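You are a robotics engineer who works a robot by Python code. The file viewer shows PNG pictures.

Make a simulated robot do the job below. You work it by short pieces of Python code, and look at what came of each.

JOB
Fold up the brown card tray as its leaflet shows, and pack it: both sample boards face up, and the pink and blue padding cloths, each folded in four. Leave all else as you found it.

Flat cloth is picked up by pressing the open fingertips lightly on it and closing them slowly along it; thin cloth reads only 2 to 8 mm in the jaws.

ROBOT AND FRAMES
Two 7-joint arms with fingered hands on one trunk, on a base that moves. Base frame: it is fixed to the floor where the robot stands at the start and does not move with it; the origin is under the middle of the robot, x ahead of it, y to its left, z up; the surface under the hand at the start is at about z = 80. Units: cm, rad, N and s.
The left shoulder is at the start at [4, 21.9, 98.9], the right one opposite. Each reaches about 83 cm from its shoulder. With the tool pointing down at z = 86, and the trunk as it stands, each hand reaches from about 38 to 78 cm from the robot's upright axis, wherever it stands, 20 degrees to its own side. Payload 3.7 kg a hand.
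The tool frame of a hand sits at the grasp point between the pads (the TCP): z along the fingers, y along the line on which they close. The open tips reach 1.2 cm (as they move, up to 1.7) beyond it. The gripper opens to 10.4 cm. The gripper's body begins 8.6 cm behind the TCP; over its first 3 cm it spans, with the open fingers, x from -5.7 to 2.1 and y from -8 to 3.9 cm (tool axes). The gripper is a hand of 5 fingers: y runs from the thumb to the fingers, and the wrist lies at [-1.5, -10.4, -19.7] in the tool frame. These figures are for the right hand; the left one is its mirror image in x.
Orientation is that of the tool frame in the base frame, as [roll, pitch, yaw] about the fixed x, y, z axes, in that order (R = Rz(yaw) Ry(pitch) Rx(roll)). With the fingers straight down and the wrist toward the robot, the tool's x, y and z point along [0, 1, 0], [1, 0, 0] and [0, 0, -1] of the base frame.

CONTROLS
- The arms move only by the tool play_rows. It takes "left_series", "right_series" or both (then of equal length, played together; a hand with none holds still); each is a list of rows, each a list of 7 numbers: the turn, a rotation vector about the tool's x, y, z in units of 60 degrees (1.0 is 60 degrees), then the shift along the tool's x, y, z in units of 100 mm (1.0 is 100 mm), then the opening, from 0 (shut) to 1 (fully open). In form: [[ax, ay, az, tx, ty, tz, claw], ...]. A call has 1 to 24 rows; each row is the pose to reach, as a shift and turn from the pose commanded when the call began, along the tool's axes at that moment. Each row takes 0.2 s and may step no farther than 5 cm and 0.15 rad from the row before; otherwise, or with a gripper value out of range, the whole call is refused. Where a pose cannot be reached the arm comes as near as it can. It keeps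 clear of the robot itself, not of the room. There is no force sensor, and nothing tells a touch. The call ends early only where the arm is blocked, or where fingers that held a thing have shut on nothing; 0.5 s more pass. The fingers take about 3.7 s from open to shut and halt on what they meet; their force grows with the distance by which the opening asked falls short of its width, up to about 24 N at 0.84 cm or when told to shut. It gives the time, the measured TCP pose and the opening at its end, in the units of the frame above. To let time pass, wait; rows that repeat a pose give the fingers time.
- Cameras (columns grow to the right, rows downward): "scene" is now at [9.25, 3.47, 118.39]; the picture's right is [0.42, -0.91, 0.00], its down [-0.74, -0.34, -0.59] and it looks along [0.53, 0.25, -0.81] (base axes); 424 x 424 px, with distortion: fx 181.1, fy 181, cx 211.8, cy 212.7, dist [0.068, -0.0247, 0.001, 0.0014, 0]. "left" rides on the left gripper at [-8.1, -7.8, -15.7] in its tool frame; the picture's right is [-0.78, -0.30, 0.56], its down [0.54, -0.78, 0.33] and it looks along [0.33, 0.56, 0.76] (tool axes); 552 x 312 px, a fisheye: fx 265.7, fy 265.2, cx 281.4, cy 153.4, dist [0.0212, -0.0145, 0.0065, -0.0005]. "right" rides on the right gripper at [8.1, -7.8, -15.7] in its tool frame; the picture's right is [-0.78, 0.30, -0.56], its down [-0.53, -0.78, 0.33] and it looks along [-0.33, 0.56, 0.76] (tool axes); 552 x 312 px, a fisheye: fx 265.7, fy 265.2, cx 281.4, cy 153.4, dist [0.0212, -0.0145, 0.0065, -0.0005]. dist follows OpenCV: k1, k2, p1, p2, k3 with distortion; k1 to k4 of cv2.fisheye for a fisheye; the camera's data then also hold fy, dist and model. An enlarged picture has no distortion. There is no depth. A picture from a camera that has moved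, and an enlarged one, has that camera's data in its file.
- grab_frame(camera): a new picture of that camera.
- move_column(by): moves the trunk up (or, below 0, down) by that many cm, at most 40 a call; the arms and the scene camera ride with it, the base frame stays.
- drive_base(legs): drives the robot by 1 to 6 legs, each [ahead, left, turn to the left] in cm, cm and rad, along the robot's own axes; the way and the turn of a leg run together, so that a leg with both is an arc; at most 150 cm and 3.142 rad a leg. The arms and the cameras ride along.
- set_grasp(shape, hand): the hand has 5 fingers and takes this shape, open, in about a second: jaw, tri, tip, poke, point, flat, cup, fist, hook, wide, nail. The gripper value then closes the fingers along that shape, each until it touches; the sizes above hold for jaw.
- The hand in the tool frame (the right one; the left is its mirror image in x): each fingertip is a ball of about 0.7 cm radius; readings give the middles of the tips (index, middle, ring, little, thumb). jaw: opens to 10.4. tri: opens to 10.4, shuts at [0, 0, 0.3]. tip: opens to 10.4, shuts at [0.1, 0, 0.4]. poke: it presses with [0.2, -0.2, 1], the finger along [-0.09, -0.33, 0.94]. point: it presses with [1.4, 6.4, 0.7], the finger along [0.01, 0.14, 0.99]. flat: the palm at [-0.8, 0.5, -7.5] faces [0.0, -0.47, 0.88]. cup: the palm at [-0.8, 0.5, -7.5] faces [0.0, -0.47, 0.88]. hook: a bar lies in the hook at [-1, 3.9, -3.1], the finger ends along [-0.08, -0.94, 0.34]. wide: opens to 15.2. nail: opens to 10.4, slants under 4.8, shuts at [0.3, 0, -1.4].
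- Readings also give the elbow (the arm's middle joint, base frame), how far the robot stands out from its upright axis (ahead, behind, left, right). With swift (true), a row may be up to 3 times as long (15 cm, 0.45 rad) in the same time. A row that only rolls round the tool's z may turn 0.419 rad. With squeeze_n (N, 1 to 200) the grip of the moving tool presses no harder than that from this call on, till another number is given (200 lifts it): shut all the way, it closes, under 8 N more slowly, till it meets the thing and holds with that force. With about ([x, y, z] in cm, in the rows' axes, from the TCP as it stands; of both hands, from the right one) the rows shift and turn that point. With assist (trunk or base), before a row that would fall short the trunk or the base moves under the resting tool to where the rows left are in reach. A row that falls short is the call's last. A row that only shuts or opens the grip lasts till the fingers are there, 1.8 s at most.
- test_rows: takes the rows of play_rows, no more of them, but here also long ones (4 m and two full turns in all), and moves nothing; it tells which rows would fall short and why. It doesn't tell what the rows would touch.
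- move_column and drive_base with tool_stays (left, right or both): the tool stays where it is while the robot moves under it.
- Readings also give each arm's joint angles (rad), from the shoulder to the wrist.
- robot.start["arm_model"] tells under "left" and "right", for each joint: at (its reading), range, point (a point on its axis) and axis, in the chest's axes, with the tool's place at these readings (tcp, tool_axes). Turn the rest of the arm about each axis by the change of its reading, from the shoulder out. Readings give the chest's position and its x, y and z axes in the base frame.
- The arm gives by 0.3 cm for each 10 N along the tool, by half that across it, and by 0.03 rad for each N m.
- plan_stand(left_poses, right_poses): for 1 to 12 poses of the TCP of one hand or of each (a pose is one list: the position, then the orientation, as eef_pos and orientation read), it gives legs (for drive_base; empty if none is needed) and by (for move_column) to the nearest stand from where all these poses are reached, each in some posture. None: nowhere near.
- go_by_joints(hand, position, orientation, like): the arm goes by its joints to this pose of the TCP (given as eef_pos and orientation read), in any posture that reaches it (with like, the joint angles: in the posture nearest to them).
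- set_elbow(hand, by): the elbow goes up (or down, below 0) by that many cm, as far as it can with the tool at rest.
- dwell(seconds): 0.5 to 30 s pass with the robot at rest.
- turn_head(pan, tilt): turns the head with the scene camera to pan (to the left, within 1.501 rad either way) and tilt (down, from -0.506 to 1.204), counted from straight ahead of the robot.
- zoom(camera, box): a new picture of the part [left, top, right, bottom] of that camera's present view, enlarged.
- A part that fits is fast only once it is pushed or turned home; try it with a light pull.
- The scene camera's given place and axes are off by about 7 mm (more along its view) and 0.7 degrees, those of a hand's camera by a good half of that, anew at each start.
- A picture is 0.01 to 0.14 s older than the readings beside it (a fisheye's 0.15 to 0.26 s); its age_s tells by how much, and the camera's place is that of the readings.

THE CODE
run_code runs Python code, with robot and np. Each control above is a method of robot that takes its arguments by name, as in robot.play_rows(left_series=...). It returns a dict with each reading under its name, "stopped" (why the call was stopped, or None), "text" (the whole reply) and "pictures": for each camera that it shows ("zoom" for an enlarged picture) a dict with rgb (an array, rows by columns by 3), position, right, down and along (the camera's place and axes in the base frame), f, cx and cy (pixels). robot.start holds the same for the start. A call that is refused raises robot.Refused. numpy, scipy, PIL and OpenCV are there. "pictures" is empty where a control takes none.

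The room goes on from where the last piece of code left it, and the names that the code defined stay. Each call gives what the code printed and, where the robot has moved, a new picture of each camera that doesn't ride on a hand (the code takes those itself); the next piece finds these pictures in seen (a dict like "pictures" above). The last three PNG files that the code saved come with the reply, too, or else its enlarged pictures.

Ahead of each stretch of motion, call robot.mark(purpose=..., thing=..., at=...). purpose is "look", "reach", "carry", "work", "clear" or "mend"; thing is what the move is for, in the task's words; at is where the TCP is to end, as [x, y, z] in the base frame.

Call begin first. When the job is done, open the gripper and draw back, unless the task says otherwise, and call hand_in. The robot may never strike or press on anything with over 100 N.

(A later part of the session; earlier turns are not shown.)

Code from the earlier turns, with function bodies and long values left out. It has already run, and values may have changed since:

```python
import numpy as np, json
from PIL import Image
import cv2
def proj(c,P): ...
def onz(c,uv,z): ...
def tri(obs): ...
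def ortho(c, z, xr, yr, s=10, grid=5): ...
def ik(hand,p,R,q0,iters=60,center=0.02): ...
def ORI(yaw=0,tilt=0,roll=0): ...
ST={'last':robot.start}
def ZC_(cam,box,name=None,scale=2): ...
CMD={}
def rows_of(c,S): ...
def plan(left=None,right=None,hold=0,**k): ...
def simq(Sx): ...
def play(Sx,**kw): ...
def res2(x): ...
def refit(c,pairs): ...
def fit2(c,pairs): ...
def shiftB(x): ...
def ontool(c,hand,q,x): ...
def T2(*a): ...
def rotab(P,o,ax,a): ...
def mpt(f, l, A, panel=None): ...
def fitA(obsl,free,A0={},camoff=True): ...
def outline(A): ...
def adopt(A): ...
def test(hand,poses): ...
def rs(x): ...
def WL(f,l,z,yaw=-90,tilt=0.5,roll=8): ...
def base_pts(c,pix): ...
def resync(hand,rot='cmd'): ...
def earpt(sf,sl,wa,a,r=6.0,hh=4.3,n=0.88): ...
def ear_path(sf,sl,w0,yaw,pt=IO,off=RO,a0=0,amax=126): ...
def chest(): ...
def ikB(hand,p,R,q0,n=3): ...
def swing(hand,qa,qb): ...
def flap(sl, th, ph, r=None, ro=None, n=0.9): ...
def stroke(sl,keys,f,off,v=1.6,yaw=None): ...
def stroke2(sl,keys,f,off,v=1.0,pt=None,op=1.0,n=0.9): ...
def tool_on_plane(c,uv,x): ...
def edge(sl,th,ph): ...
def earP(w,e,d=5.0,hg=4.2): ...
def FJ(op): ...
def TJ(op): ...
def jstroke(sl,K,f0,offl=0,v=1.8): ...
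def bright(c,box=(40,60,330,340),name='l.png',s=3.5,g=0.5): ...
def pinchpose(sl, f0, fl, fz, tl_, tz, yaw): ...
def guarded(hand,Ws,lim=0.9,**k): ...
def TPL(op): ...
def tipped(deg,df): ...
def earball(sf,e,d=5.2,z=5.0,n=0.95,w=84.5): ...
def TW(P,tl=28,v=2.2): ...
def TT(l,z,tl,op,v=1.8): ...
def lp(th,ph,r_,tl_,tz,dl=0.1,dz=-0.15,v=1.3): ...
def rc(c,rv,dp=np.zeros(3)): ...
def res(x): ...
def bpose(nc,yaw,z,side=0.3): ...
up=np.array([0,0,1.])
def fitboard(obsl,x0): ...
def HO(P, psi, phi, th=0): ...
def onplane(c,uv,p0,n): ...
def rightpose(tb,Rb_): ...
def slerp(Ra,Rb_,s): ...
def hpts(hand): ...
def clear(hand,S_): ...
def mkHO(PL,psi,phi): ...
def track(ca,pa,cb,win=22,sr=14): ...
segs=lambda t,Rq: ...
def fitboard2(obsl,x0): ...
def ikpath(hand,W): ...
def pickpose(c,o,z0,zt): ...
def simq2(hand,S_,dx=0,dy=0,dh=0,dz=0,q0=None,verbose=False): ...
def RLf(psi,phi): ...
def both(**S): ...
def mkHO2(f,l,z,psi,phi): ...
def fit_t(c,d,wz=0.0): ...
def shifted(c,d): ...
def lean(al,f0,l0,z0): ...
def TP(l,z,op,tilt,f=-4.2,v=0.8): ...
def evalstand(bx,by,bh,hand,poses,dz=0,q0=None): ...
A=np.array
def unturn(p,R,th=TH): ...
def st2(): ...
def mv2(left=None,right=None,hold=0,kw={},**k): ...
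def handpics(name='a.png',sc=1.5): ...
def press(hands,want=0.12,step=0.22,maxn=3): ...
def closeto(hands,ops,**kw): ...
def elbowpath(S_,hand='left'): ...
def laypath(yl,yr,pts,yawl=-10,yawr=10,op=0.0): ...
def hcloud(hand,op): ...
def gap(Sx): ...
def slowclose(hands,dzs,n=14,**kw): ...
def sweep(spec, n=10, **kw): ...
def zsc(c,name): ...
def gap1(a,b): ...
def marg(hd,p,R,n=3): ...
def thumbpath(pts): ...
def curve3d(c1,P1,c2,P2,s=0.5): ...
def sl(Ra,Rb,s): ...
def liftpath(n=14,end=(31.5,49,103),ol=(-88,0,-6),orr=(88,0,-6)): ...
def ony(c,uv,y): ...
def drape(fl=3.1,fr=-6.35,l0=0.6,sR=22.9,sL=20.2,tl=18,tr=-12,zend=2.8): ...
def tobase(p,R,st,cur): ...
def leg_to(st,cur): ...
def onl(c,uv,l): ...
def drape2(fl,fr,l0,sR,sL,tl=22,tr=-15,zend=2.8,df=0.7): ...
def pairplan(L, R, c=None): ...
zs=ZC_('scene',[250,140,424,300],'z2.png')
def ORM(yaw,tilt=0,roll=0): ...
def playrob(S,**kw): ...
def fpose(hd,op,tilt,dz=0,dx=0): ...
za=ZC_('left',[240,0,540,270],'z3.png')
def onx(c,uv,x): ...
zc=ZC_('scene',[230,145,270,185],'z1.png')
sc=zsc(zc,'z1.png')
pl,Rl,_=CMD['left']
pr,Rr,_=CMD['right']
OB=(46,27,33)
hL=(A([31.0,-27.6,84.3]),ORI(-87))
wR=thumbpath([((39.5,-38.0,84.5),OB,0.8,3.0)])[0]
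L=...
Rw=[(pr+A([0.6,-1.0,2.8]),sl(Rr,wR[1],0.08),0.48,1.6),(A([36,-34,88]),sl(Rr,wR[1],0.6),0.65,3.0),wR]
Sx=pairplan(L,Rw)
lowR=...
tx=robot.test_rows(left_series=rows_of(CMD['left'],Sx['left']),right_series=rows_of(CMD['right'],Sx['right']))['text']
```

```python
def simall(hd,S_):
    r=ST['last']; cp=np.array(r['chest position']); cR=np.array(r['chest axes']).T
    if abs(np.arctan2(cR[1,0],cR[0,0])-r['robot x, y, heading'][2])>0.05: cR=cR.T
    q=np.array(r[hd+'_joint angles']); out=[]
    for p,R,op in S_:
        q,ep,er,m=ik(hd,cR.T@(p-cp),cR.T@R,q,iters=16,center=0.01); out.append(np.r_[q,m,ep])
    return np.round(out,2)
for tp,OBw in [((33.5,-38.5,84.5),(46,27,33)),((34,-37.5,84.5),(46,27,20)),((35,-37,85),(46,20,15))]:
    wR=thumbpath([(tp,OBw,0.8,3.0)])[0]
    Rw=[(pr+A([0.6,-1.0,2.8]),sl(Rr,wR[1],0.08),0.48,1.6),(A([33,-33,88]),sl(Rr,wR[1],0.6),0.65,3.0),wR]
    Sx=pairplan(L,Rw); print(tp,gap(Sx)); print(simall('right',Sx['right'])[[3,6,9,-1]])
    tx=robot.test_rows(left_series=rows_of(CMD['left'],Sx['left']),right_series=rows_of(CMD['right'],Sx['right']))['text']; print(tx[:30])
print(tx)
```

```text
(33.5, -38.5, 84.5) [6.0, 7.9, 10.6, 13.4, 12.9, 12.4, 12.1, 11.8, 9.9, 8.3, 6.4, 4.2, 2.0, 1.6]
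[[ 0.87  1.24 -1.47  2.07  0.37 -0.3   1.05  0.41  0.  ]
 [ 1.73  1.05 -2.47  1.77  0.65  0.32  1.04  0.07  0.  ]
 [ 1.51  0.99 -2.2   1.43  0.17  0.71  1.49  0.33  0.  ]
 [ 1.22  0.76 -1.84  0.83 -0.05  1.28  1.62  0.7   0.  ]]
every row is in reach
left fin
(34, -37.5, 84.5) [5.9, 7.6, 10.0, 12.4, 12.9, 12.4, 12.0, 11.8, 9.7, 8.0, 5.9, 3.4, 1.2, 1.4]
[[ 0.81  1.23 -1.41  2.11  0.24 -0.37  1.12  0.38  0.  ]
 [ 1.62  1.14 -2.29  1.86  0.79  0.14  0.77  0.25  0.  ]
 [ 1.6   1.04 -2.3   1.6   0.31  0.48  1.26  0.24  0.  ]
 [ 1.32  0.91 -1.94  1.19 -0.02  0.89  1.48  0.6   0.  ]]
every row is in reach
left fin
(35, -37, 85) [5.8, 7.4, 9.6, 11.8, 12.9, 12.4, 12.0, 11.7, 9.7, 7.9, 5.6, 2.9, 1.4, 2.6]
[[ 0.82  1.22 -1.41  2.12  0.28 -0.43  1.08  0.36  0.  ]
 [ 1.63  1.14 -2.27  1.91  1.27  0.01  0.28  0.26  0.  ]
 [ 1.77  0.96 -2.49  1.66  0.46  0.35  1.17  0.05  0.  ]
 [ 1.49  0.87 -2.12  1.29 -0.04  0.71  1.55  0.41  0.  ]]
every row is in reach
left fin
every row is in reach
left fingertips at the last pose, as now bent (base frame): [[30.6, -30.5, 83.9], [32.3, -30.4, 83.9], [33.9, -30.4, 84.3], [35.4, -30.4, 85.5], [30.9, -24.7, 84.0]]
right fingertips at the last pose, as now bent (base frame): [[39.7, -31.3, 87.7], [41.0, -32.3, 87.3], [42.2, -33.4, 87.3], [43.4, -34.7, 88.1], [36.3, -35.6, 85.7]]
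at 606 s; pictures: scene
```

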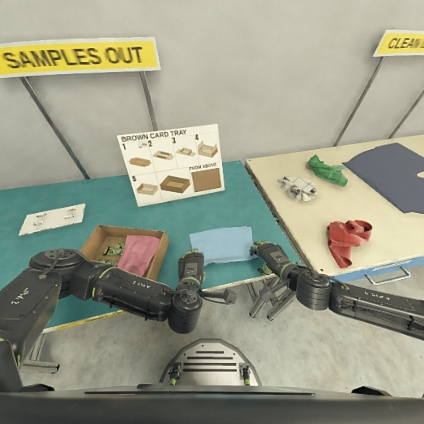

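```python
for wp,wo in [((42.5,-31,86.5),(70,5,12)),((42.5,-32,86.5),(60,0,10)),((42,-31,86),(78,15,10))]:
    wR=(A(wp,float),ORI(*wo),0.6,3.0)
    Rw=[(pr+A([1.0,-0.6,2.8]),ORI(10,10,3),0.48,1.6),(A([37,-31,88]),ORI(35,-3,0),0.55,3.0),wR]
    Sx=pairplan(L,Rw); print(wp,wo,gap(Sx))
    ent=thumbpath([((38.3,-33.3,82.3),(63,24,22),0.68,2.0),((33.8,-31.5,81.1),OB,0.8,2.0),((33.5,-26.0,80.7),OB,0.8,2.0),((37.6,-24.4,82),OB,0.3,2.0)])
    S2=pairplan([hL+(0.45,2)]*4,ent,c={'left':hL+(0.45,),'right':wR})
    Q=simall('right',Sx['right']+S2['right']); print(Q[::3]); 
    tx=robot.test_rows(right_series=rows_of(CMD['right'],(Sx['right']+S2['right'])[::2]))['text']; print(tx[:30])
```

```text
(42.5, -31, 86.5) (70, 5, 12) [5.1, 6.2, 7.8, 9.5, 11.2, 11.4, 11.3, 11.5, 9.5, 7.0, 4.8, 3.3, 4.0, 4.3]
[[ 0.72  1.11 -1.39  2.22  0.07 -0.8   1.27  0.26  0.  ]
 [ 0.99  1.07 -1.44  2.09  0.65 -0.76  0.78  0.4   0.  ]
 [ 1.18  0.96 -1.47  1.83  1.17 -0.79  0.2   0.66  0.  ]
 [ 1.17  0.83 -1.38  1.49  1.65 -0.9  -0.47  0.99  0.  ]
 [ 1.13  0.6  -1.21  1.01  1.91 -1.23 -1.06  0.75  0.  ]
 [ 1.02  0.47 -0.98  0.67  2.04 -1.44 -1.35  0.54  0.  ]
 [ 0.77  0.54 -0.73  0.85  2.08 -1.37 -1.22  0.61  0.  ]
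 [ 0.61  0.52 -0.61  1.07  2.   -1.25 -1.07  0.73  0.  ]
 [ 0.59  0.47 -0.56  1.08  1.92 -1.25 -1.04  0.73  0.  ]
 [ 0.61  0.43 -0.51  1.03  1.87 -1.29 -1.04  0.69  0.  ]
 [ 0.63  0.4  -0.48  0.98  1.84 -1.31 -1.05  0.66  0.  ]]
every row is in reach
right fi
(42.5, -32, 86.5) (60, 0, 10) [5.1, 6.2, 7.8, 9.5, 11.2, 11.4, 11.3, 11.5, 9.7, 7.4, 5.5, 4.1, 4.4, 4.2]
[[ 0.72  1.11 -1.39  2.22  0.07 -0.8   1.27  0.26  0.  ]
 [ 0.99  1.07 -1.44  2.09  0.65 -0.76  0.78  0.4   0.  ]
 [ 1.18  0.96 -1.47  1.83  1.17 -0.79  0.2   0.66  0.  ]
 [ 1.18  0.84 -1.39  1.53  1.57 -0.89 -0.35  0.95  0.  ]
 [ 1.14  0.67 -1.25  1.15  1.81 -1.11 -0.83  0.87  0.  ]
 [ 1.03  0.55 -1.04  0.85  1.99 -1.31 -1.19  0.66  0.  ]
 [ 0.87  0.5  -0.79  0.73  2.07 -1.43 -1.31  0.54  0.  ]
 [ 0.64  0.54 -0.62  1.02  2.04 -1.28 -1.1   0.69  0.  ]
 [ 0.59  0.48 -0.57  1.1   1.93 -1.24 -1.04  0.74  0.  ]
 [ 0.6   0.44 -0.52  1.05  1.88 -1.28 -1.04  0.7   0.  ]
 [ 0.62  0.41 -0.49  1.    1.85 -1.31 -1.05  0.67  0.  ]]
every row is in reach
right fi
(42, -31, 86) (78, 15, 10) [5.1, 6.2, 7.8, 9.5, 11.2, 11.4, 11.3, 11.5, 9.7, 7.6, 5.4, 3.6, 2.5, 3.3, 4.3]
[[ 0.72  1.11 -1.39  2.22  0.07 -0.8   1.27  0.26  0.  ]
 [ 0.99  1.07 -1.44  2.09  0.65 -0.76  0.78  0.4   0.  ]
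 [ 1.18  0.96 -1.47  1.83  1.17 -0.79  0.2   0.66  0.  ]
 [ 1.14  0.86 -1.37  1.52  1.68 -0.85 -0.51  0.96  0.  ]
 [ 1.06  0.66 -1.15  1.08  1.98 -1.19 -1.15  0.79  0.  ]
 [ 1.07  0.42 -0.99  0.57  2.02 -1.51 -1.5   0.46  0.  ]
 [ 0.86  0.49 -0.77  0.73  2.05 -1.44 -1.31  0.54  0.  ]
 [ 0.63  0.54 -0.61  1.02  2.02 -1.29 -1.1   0.69  0.  ]
 [ 0.58  0.48 -0.56  1.1   1.93 -1.24 -1.03  0.73  0.  ]
 [ 0.6   0.44 -0.51  1.05  1.88 -1.28 -1.04  0.7   0.  ]
 [ 0.62  0.41 -0.48  1.    1.84 -1.31 -1.05  0.67  0.  ]]
every row is in reach
right fi
at 606 s; pictures: scene
```

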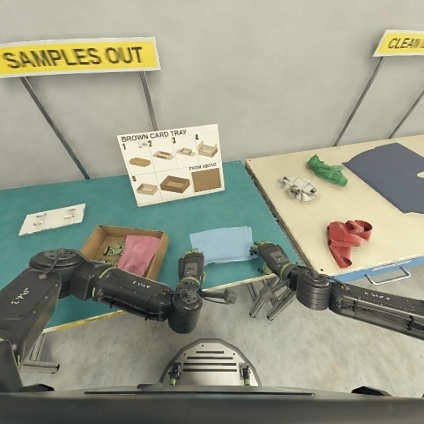

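```python
wR=(A([41.0,-32.5,86.5]),ORI(55,0,10),0.65,3.0)
Rw=[(pr+A([1.0,-0.6,2.8]),ORI(10,10,3),0.48,1.6),(A([37,-31,88]),ORI(33,-3,0),0.55,3.0),wR]
Sx=pairplan(L,Rw); print(gap(Sx))
tx=robot.test_rows(left_series=rows_of(CMD['left'],Sx['left']),right_series=rows_of(CMD['right'],Sx['right']))['text']; print(tx[:30])
if tx.startswith('every') and min(gap(Sx))>1.5:
    robot.mark(purpose='reach',thing='blue padding cloth, crease corner of the short edge',at=[31.0,-27.6,80.9])
    ok=play(Sx); st2()
    a,b=handpics('a.png',1.6); za=ZC_('left',[230,130,400,290],'z3.png')
    Image.fromarray(np.hstack([ortho(c,80.0,(24,48),(-36,-18),s=25,grid=2) for c in (za,b)])).save('o.png')
```

```text
[5.1, 6.2, 7.8, 9.4, 11.0, 11.5, 11.5, 11.7, 9.9, 7.6, 5.4, 3.7, 3.6, 3.4]
every row is in reach
left fin
left t 609.7 [ 30.99 -27.58  84.3 ] dev [-0.01  0.02  0.  ] w 4.58 elbow [29.91, 9.31, 117.41] q [ 1.51 -0.01 -2.04  1.37  1.52 -0.46  0.12]
    tips [[30.55, -30.74, 83.86], [32.27, -30.52, 83.95], [33.91, -30.6, 84.29], [30.86, -24.5, 84.01]]
right t 609.7 [ 40.98 -32.51  86.49] dev [-0.02 -0.01 -0.01] w 6.73 elbow [10.59, -49.08, 111.7] q [ 1.22  0.72 -1.43  1.17  1.97 -1.04 -0.87]
    tips [[42.77, -28.83, 86.11], [44.05, -29.79, 85.9], [45.61, -30.67, 85.94], [38.59, -35.79, 86.18]]
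at 610 s; pictures: scene, a.png, z3.png, o.png
```

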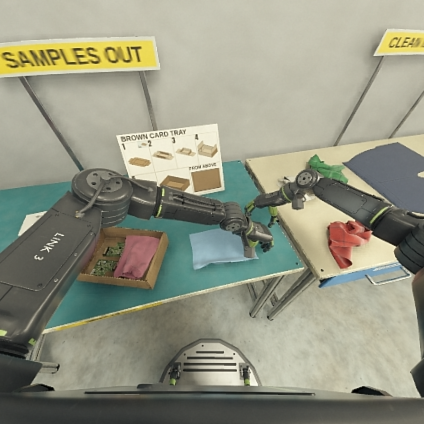

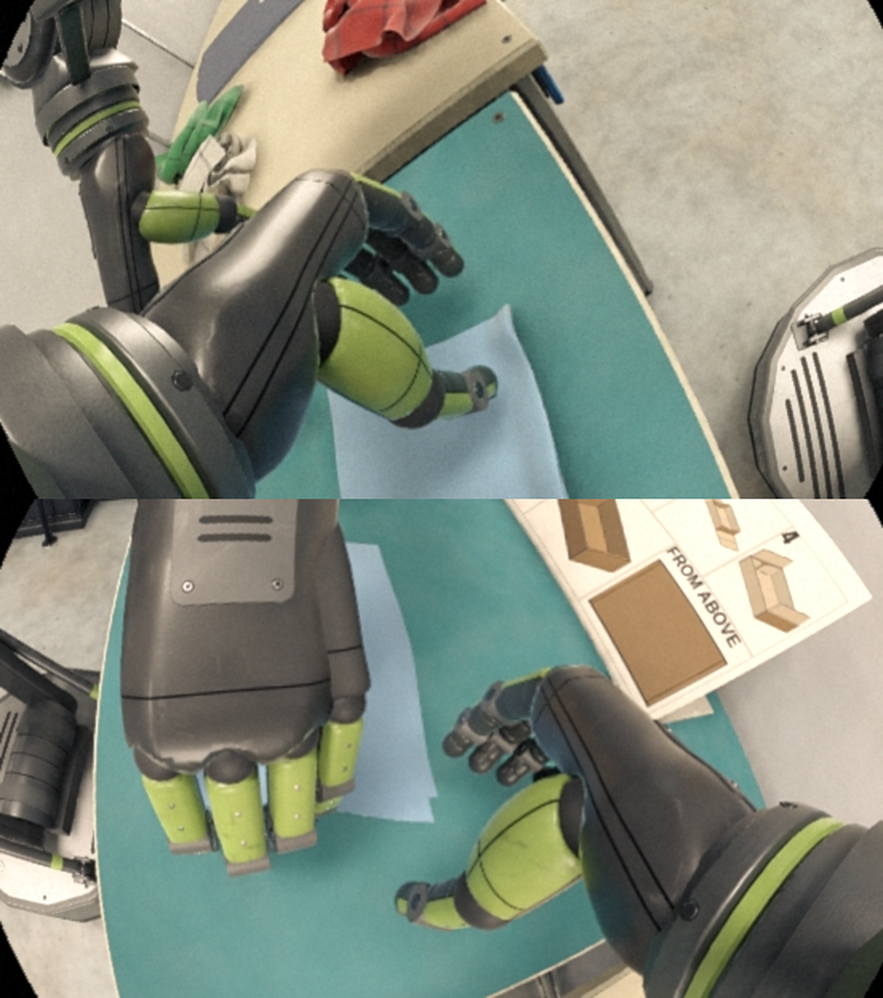

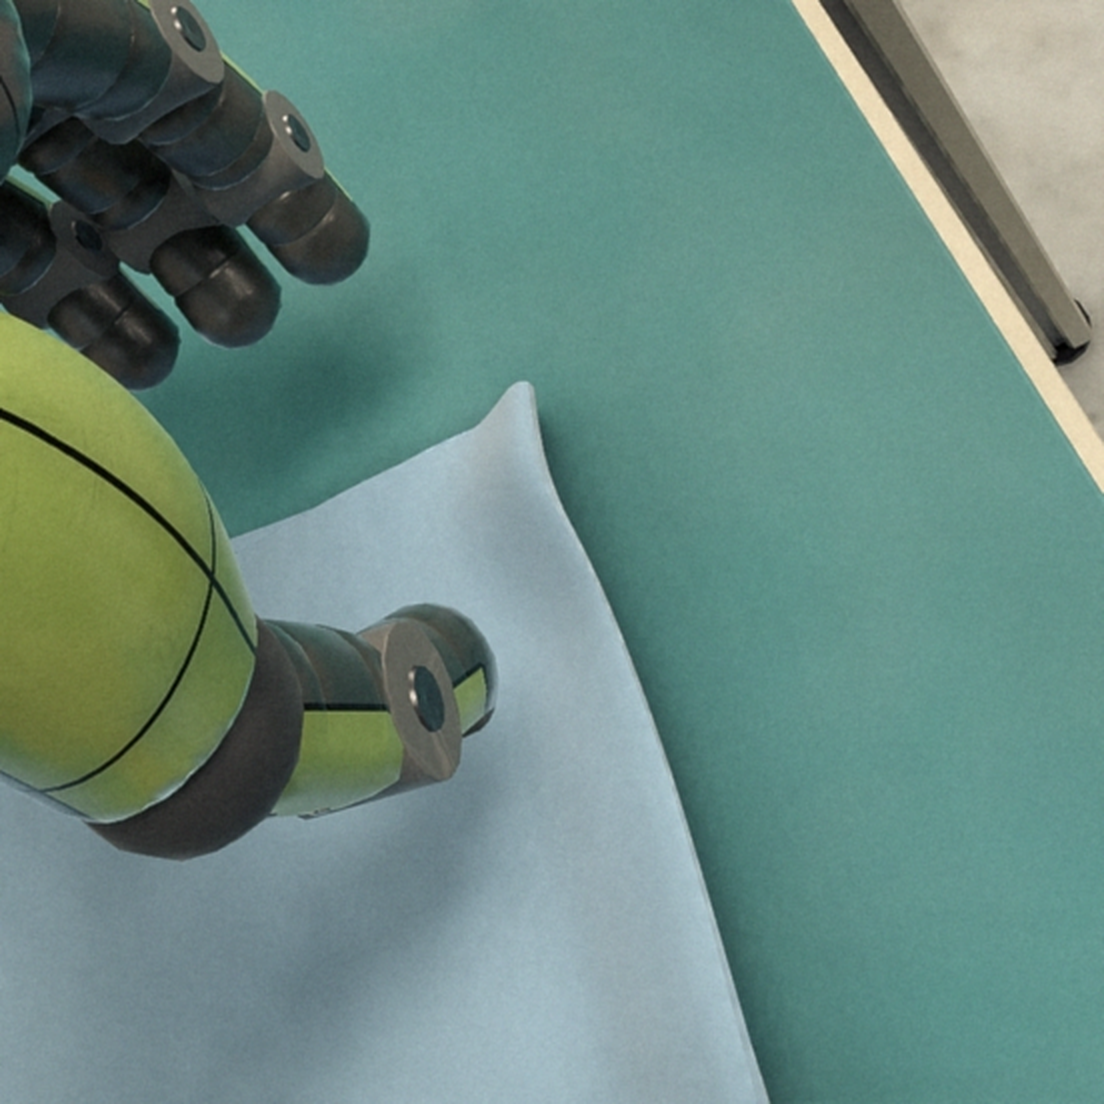

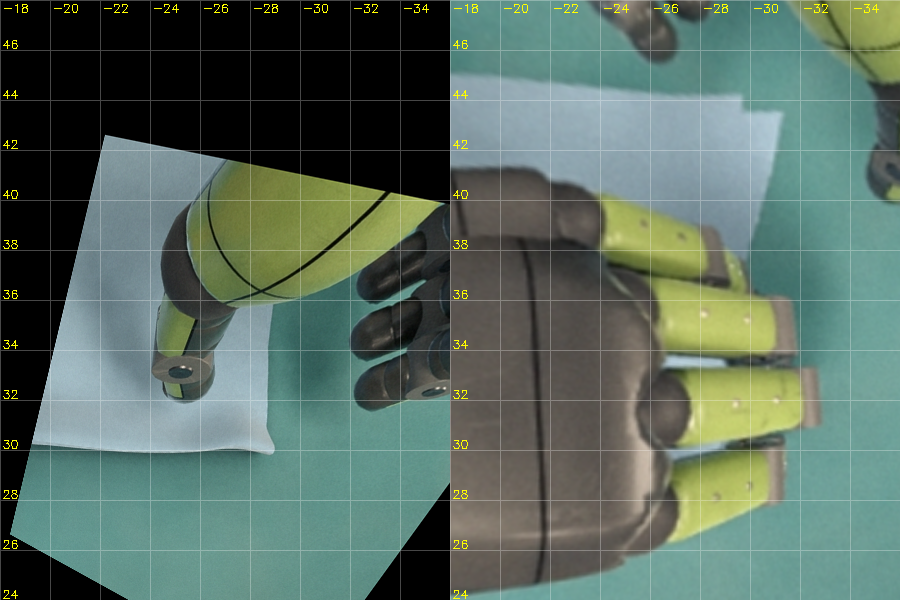

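```python
g=A([31.2,-28.4,80.8]); Rg=ORI(-87)
robot.mark(purpose='reach',thing='blue padding cloth, crease corner of the short edge',at=[float(x) for x in g])
ok=play(plan(left=[(g+1.2*up,Rg,0.45,1.5),(g,Rg,0.45,0.6)],hold=1)); st2()
press(('left',),want=0.05,step=0.13,maxn=2)
ok=sweep({'left':-1},squeeze_n=15); st2()
za=ZC_('left',[230,130,400,290],'z3.png'); zb=ZC_('right',[70,130,290,290],'z1.png')
```

```text
left t 610.9 [ 31.24 -28.46  80.92] dev [ 0.04 -0.06  0.12] w 4.61 elbow [29.0, 8.98, 112.6] q [ 1.36 -0.02 -1.94  1.26  1.44 -0.52  0.04]
    tips [[30.81, -31.63, 80.47], [32.52, -31.4, 80.57], [34.17, -31.47, 80.91], [31.1, -25.38, 80.63]]
right t 610.9 [ 40.98 -32.49  86.53] dev [-0.02  0.01  0.03] w 6.73 elbow [10.59, -49.08, 111.7] q [ 1.22  0.72 -1.43  1.17  1.96 -1.04 -0.86]
    tips [[42.77, -28.82, 86.15], [44.05, -29.77, 85.94], [45.61, -30.65, 85.98], [38.58, -35.77, 86.22]]
left t 613.6 [ 31.09 -26.13  80.84] dev [ 0.01 -0.07  0.04] w 0.93 elbow [29.69, 11.22, 112.89] q [ 1.37  0.05 -1.95  1.36  1.38 -0.51  0.09]
    tips [[30.43, -27.1, 80.62], [32.29, -26.92, 80.57], [33.77, -26.78, 80.84], [30.98, -25.81, 80.77]]
right t 613.6 [ 41.01 -32.51  86.5 ] dev [ 0.01 -0.01  0.  ] w 6.73 elbow [10.59, -49.08, 111.7] q [ 1.22  0.72 -1.43  1.17  1.96 -1.04 -0.86]
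    tips [[42.8, -28.84, 86.12], [44.08, -29.79, 85.91], [45.64, -30.67, 85.95], [38.61, -35.79, 86.19]]
at 614 s; pictures: scene, z3.png, z1.png
```

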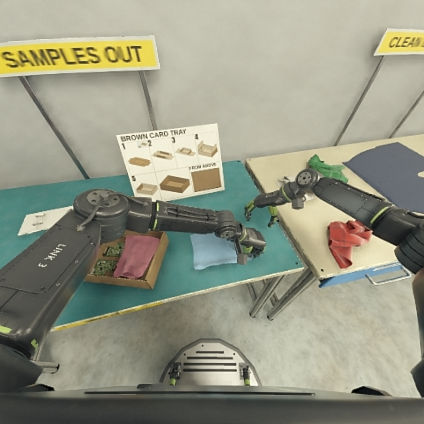

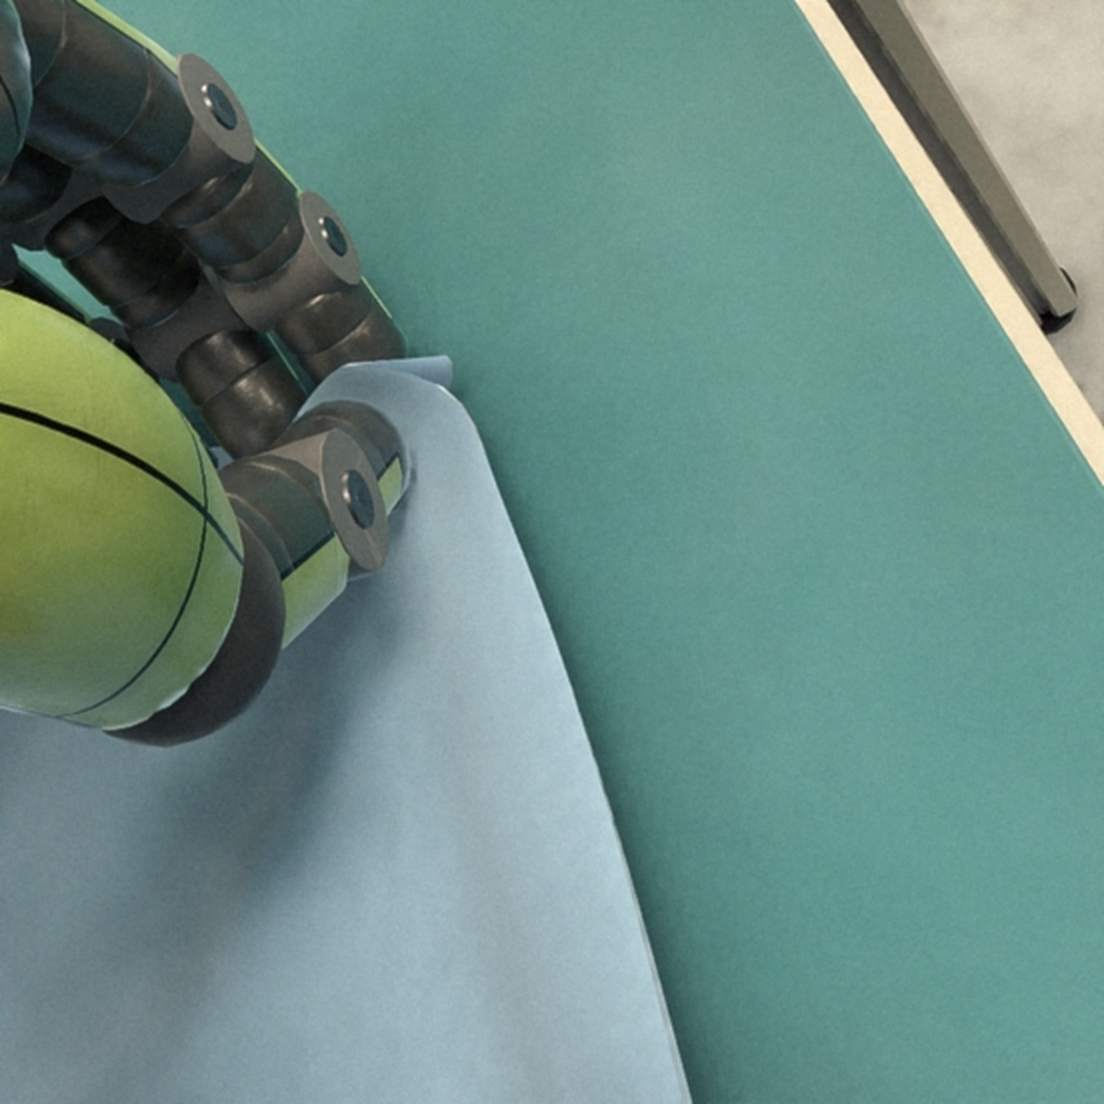

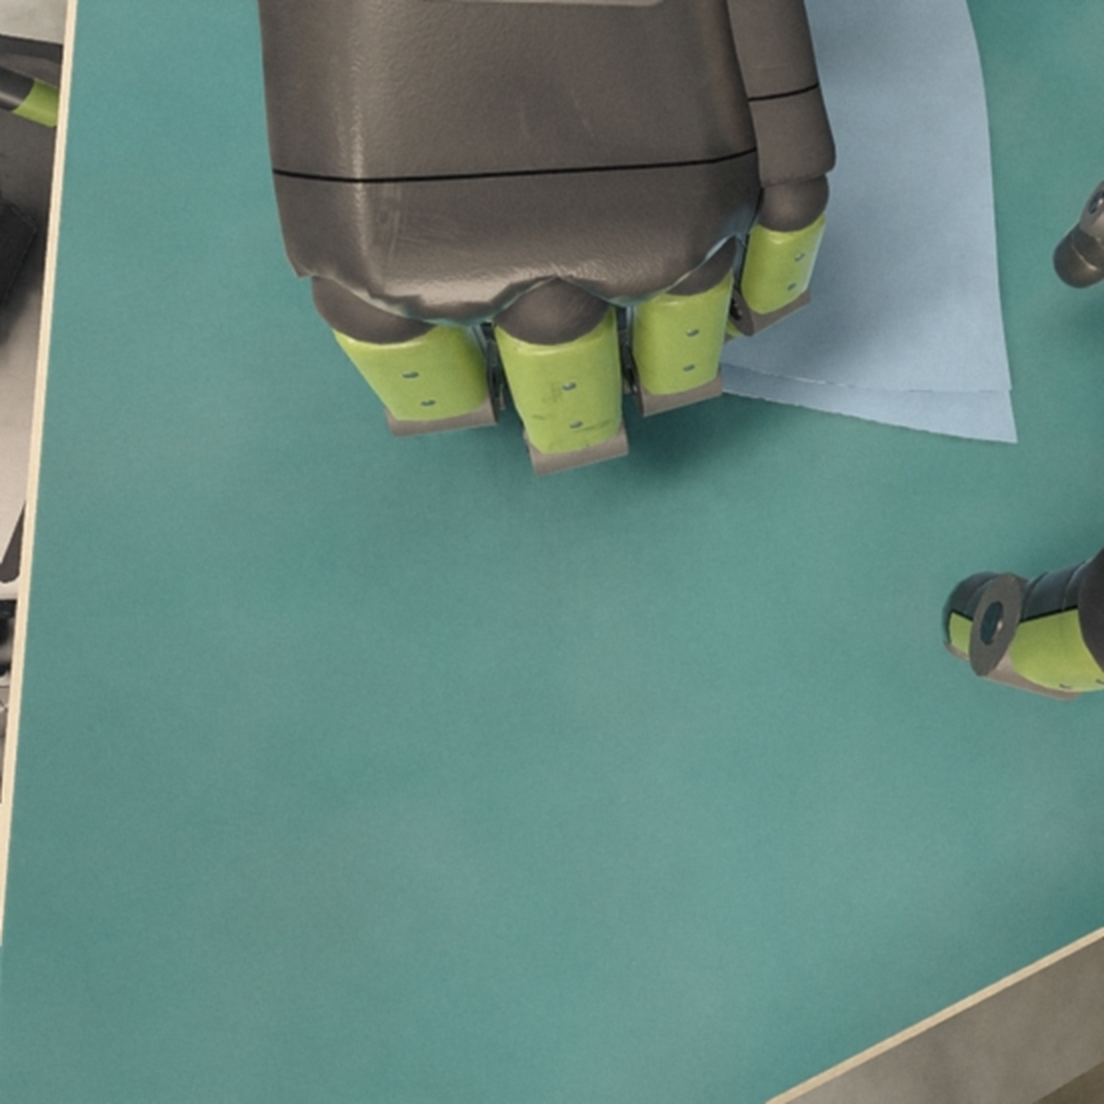

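```python
pl,Rl,_=CMD['left']
L=[(pl+A([0,0.3,2.0]),Rl,0,0.9),(pl+A([0,2.0,6.2]),ORI(-87,0,10),0,1.5),(pl+A([0,2.8,7.8]),ORI(-87,0,15),0,1.5)]
Rw=[(CMD['right'][0]+A([-0.3,-0.4,-0.2]),ORI(54,5,14),0.68,2.0)]+thumbpath([((36.3,-35.0,83.6),(50,17,25),0.76,2.0),((33.8,-31.8,81.1),OB,0.8,2.0)])
Sx=pairplan(L,Rw); print(gap(Sx)); simq(Sx)
tx=robot.test_rows(left_series=rows_of(CMD['left'],Sx['left']),right_series=rows_of(CMD['right'],Sx['right']))['text']; print(tx[:30])
if tx.startswith('every') and min(gap(Sx))>1.2:
    robot.mark(purpose='reach',thing='blue padding cloth, both layers of the far corner',at=[float(x) for x in Rw[-1][0]])
    ok=play(Sx); st2()
    a,b=handpics('a.png',1.6); zb=ZC_('right',[132,70,322,280],'z1.png'); za=ZC_('left',[180,150,380,312],'z3.png')
```

```text
[4.3, 4.0, 3.9, 4.2, 4.0, 3.1, 3.0]
left 7 min margin 0.45 at 0 [ 1.3   0.21 -1.66  1.74  0.84 -0.91  0.31]
right 7 min margin 0.64 at 6 [ 0.71  0.61 -0.77  0.97  2.19 -1.27 -1.17]
every row is in reach
left fin
left t 615.5 [ 31.12 -23.24  88.65] dev [0.04 0.02 0.05] w 0.43 elbow [30.88, 14.49, 118.29] q [ 1.54  0.16 -1.92  1.74  0.89 -0.72  0.54]
    tips [[30.78, -24.23, 88.09], [32.26, -23.86, 88.62], [33.7, -23.48, 89.39], [31.07, -22.95, 88.58]]
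right t 615.5 [ 36.89 -28.78  83.59] dev [-0.01  0.    0.05] w 8.35 elbow [6.3, -47.91, 103.38] q [ 0.83  0.7  -1.09  0.99  2.46 -1.16 -1.26]
    tips [[39.29, -25.23, 85.78], [40.77, -25.91, 84.87], [42.08, -26.75, 84.52], [33.74, -31.77, 81.08]]
at 616 s; pictures: scene, a.png, z1.png, z3.png
```

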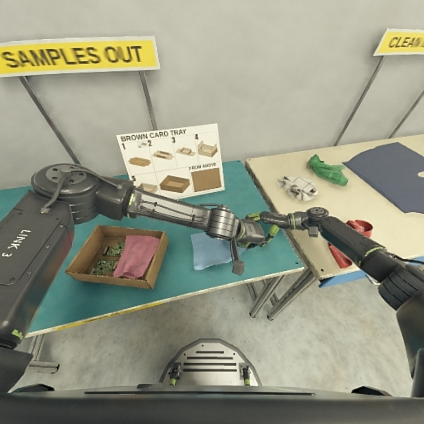

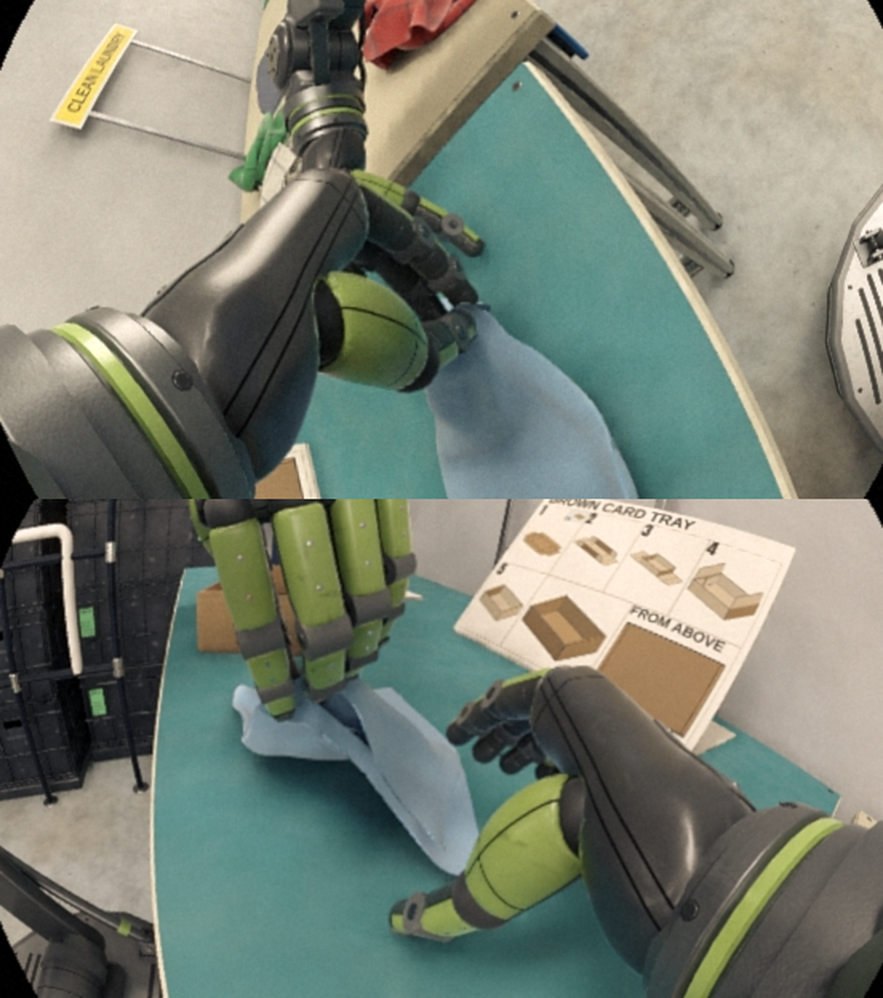

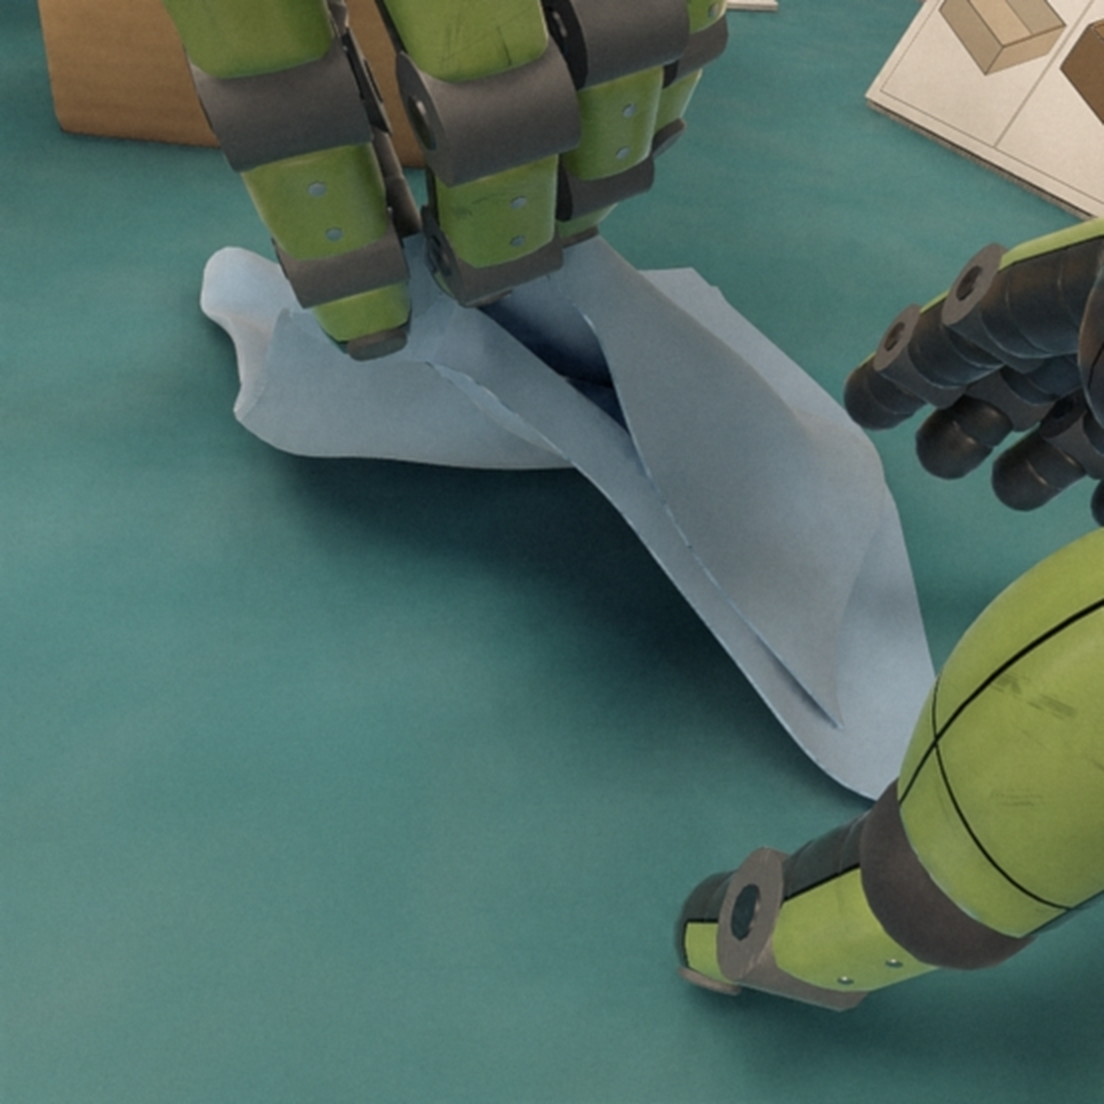

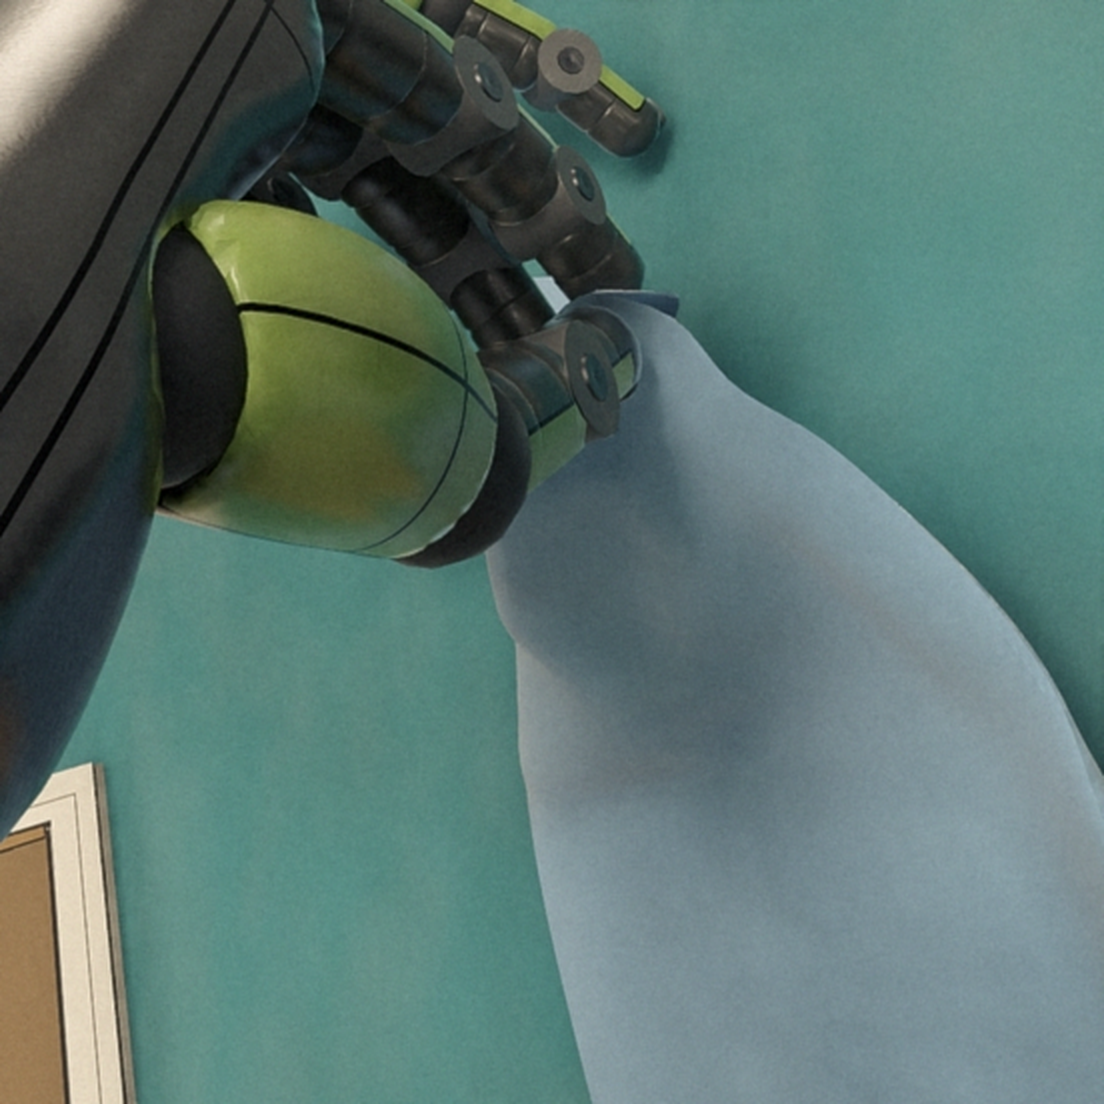

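```python
for nm,uv in [('top corner',(840,728)),('top edge',(740,620)),('top edge',(660,490)),('top edge',(590,320)),('top far edge',(850,580)),('top far edge',(885,485)),('lower e',(875,798)),('lower e',(800,745)),('lower e',(700,615)),('lower e',(580,468)),('lower far',(933,675)),('back',(560,468)),('back',(300,456))]:
    print(nm,uv,[onz(zb,A(uv)*.5,zz).round(1).tolist() for zz in (79.9,81,82.5,84,86)])
im=np.array(Image.open('z1.png').convert('RGB'))
for P in [(33.8,-31.8,81.1),(33.8,-28.5,80.7),(34,-26,80.7),(34.5,-24.5,80.7),(36,-24,80.8),(37.3,-24,81.6),(38.2,-23.4,82)]:
    uv=proj(zb,A([P]))[0]*2; d=np.linalg.norm(A(P)-zb['position']); cv2.circle(im,(int(uv[0]),int(uv[1])),int(0.7/d*zb['f']*2),(255,255,0),1); cv2.putText(im,str(P[:2]),(int(uv[0])-110,int(uv[1])+5),0,0.45,(255,255,255),1)
Image.fromarray(im).save('o.png')
cs=ZC_('scene',[185,215,275,285],'z2.png')
```

```text
top corner (840, 728) [[38.3, -27.8, 79.9], [37.5, -28.7, 81.0], [36.5, -29.9, 82.5], [35.5, -31.2, 84.0], [34.2, -32.9, 86.0]]
top edge (740, 620) [[37.8, -24.3, 79.9], [37.1, -25.4, 81.0], [36.1, -27.0, 82.5], [35.2, -28.6, 84.0], [33.9, -30.7, 86.0]]
top edge (660, 490) [[38.0, -19.3, 79.9], [37.3, -20.8, 81.0], [36.3, -22.8, 82.5], [35.3, -24.9, 84.0], [34.0, -27.6, 86.0]]
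top edge (590, 320) [[39.4, -10.0, 79.9], [38.6, -12.2, 81.0], [37.5, -15.1, 82.5], [36.4, -18.0, 84.0], [34.9, -21.9, 86.0]]
top far edge (850, 580) [[40.8, -23.8, 79.9], [39.9, -25.0, 81.0], [38.7, -26.6, 82.5], [37.4, -28.2, 84.0], [35.8, -30.4, 86.0]]
top far edge (885, 485) [[43.8, -20.5, 79.9], [42.6, -21.9, 81.0], [41.1, -23.8, 82.5], [39.6, -25.8, 84.0], [37.6, -28.4, 86.0]]
lower e (875, 798) [[38.0, -29.5, 79.9], [37.3, -30.3, 81.0], [36.3, -31.4, 82.5], [35.4, -32.5, 84.0], [34.0, -33.9, 86.0]]
lower e (800, 745) [[37.3, -27.9, 79.9], [36.7, -28.8, 81.0], [35.8, -30.1, 82.5], [34.8, -31.3, 84.0], [33.6, -32.9, 86.0]]
lower e (700, 615) [[37.1, -23.9, 79.9], [36.4, -25.1, 81.0], [35.5, -26.7, 82.5], [34.6, -28.3, 84.0], [33.4, -30.5, 86.0]]
lower e (580, 468) [[36.5, -17.9, 79.9], [35.8, -19.5, 81.0], [35.0, -21.7, 82.5], [34.2, -23.9, 84.0], [33.1, -26.8, 86.0]]
lower far (933, 675) [[40.9, -27.1, 79.9], [40.0, -28.1, 81.0], [38.7, -29.4, 82.5], [37.5, -30.7, 84.0], [35.8, -32.4, 86.0]]
back (560, 468) [[36.0, -17.8, 79.9], [35.4, -19.4, 81.0], [34.6, -21.6, 82.5], [33.8, -23.8, 84.0], [32.8, -26.7, 86.0]]
back (300, 456) [[30.5, -15.9, 79.9], [30.3, -17.6, 81.0], [30.0, -20.0, 82.5], [29.8, -22.4, 84.0], [29.4, -25.6, 86.0]]
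at 616 s; pictures: o.png, z2.png
```

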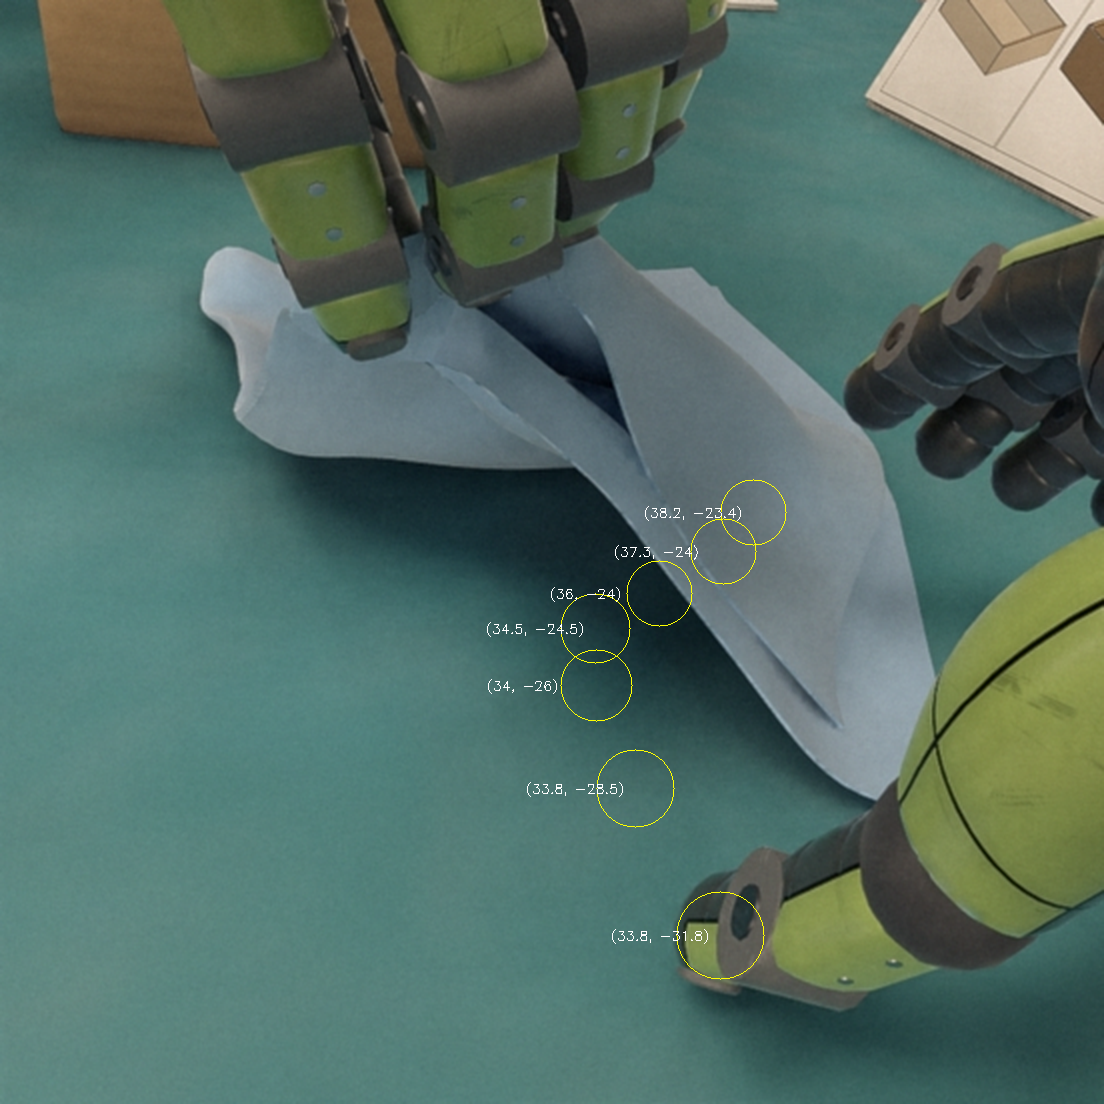

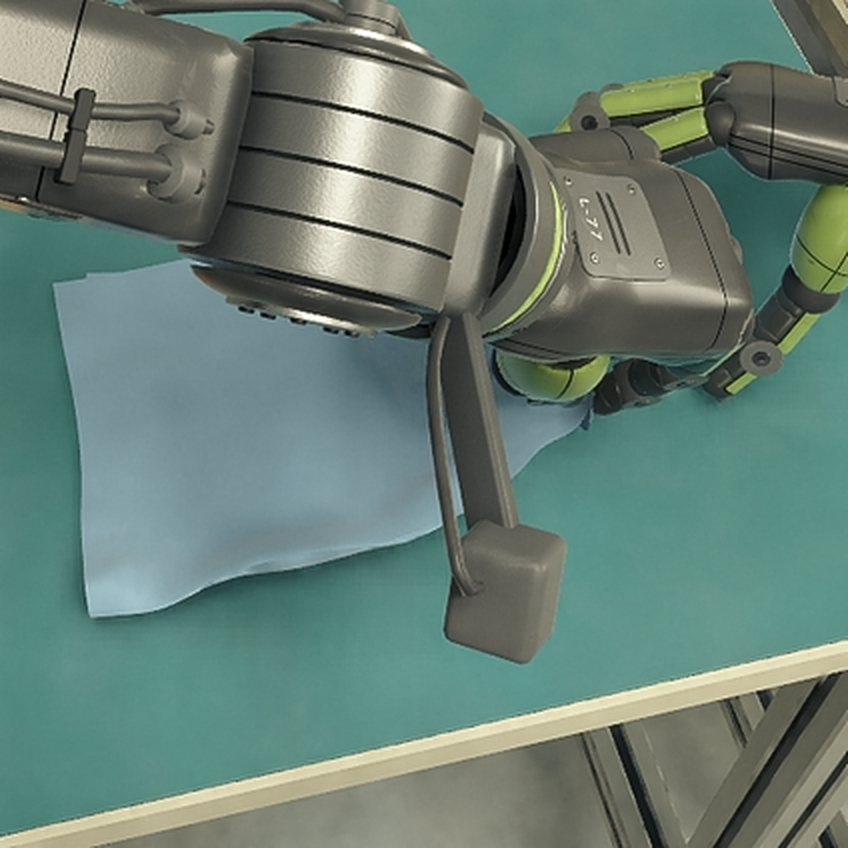

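```python
Rw=thumbpath([((33.9,-28.0,80.7),OB,0.8,1.7),((34.6,-24.8,80.7),OB,0.8,1.5),((36.3,-24.1,80.85),OB,0.75,1.2),((37.4,-24.2,81.6),OB,0.7,1.0)])
Sx=plan(right=Rw,do=0.055); print(gap(both(left=[tuple(CMD['left'])],right=Sx['right'])))
robot.mark(purpose='reach',thing='blue padding cloth, both layers of the far corner',at=[float(x) for x in Rw[-1][0]])
play(Sx); st2()
a,b=handpics('a.png',1.6); zb=ZC_('right',[142,90,342,300],'z1.png')
```

```text
[2.3, 2.1, 2.6, 2.4, 2.0, 2.5, 3.0]
left t 617.4 [ 31.08 -23.28  88.56] dev [ 0.   -0.02 -0.04] w 0.43 elbow [30.9, 14.41, 118.18] q [ 1.53  0.16 -1.92  1.74  0.88 -0.72  0.54]
    tips [[30.74, -24.27, 88.0], [32.22, -23.9, 88.52], [33.66, -23.52, 89.29], [31.03, -22.99, 88.49]]
right t 617.4 [ 40.17 -21.53  83.78] dev [-0.01 -0.01 -0.02] w 7.13 elbow [9.5, -44.62, 102.7] q [ 0.87  0.55 -1.13  0.97  2.41 -1.05 -1.19]
    tips [[42.23, -18.27, 85.62], [43.65, -18.96, 84.9], [44.99, -19.9, 84.35], [37.49, -24.01, 81.59]]
at 617 s; pictures: scene, a.png, z1.png
```

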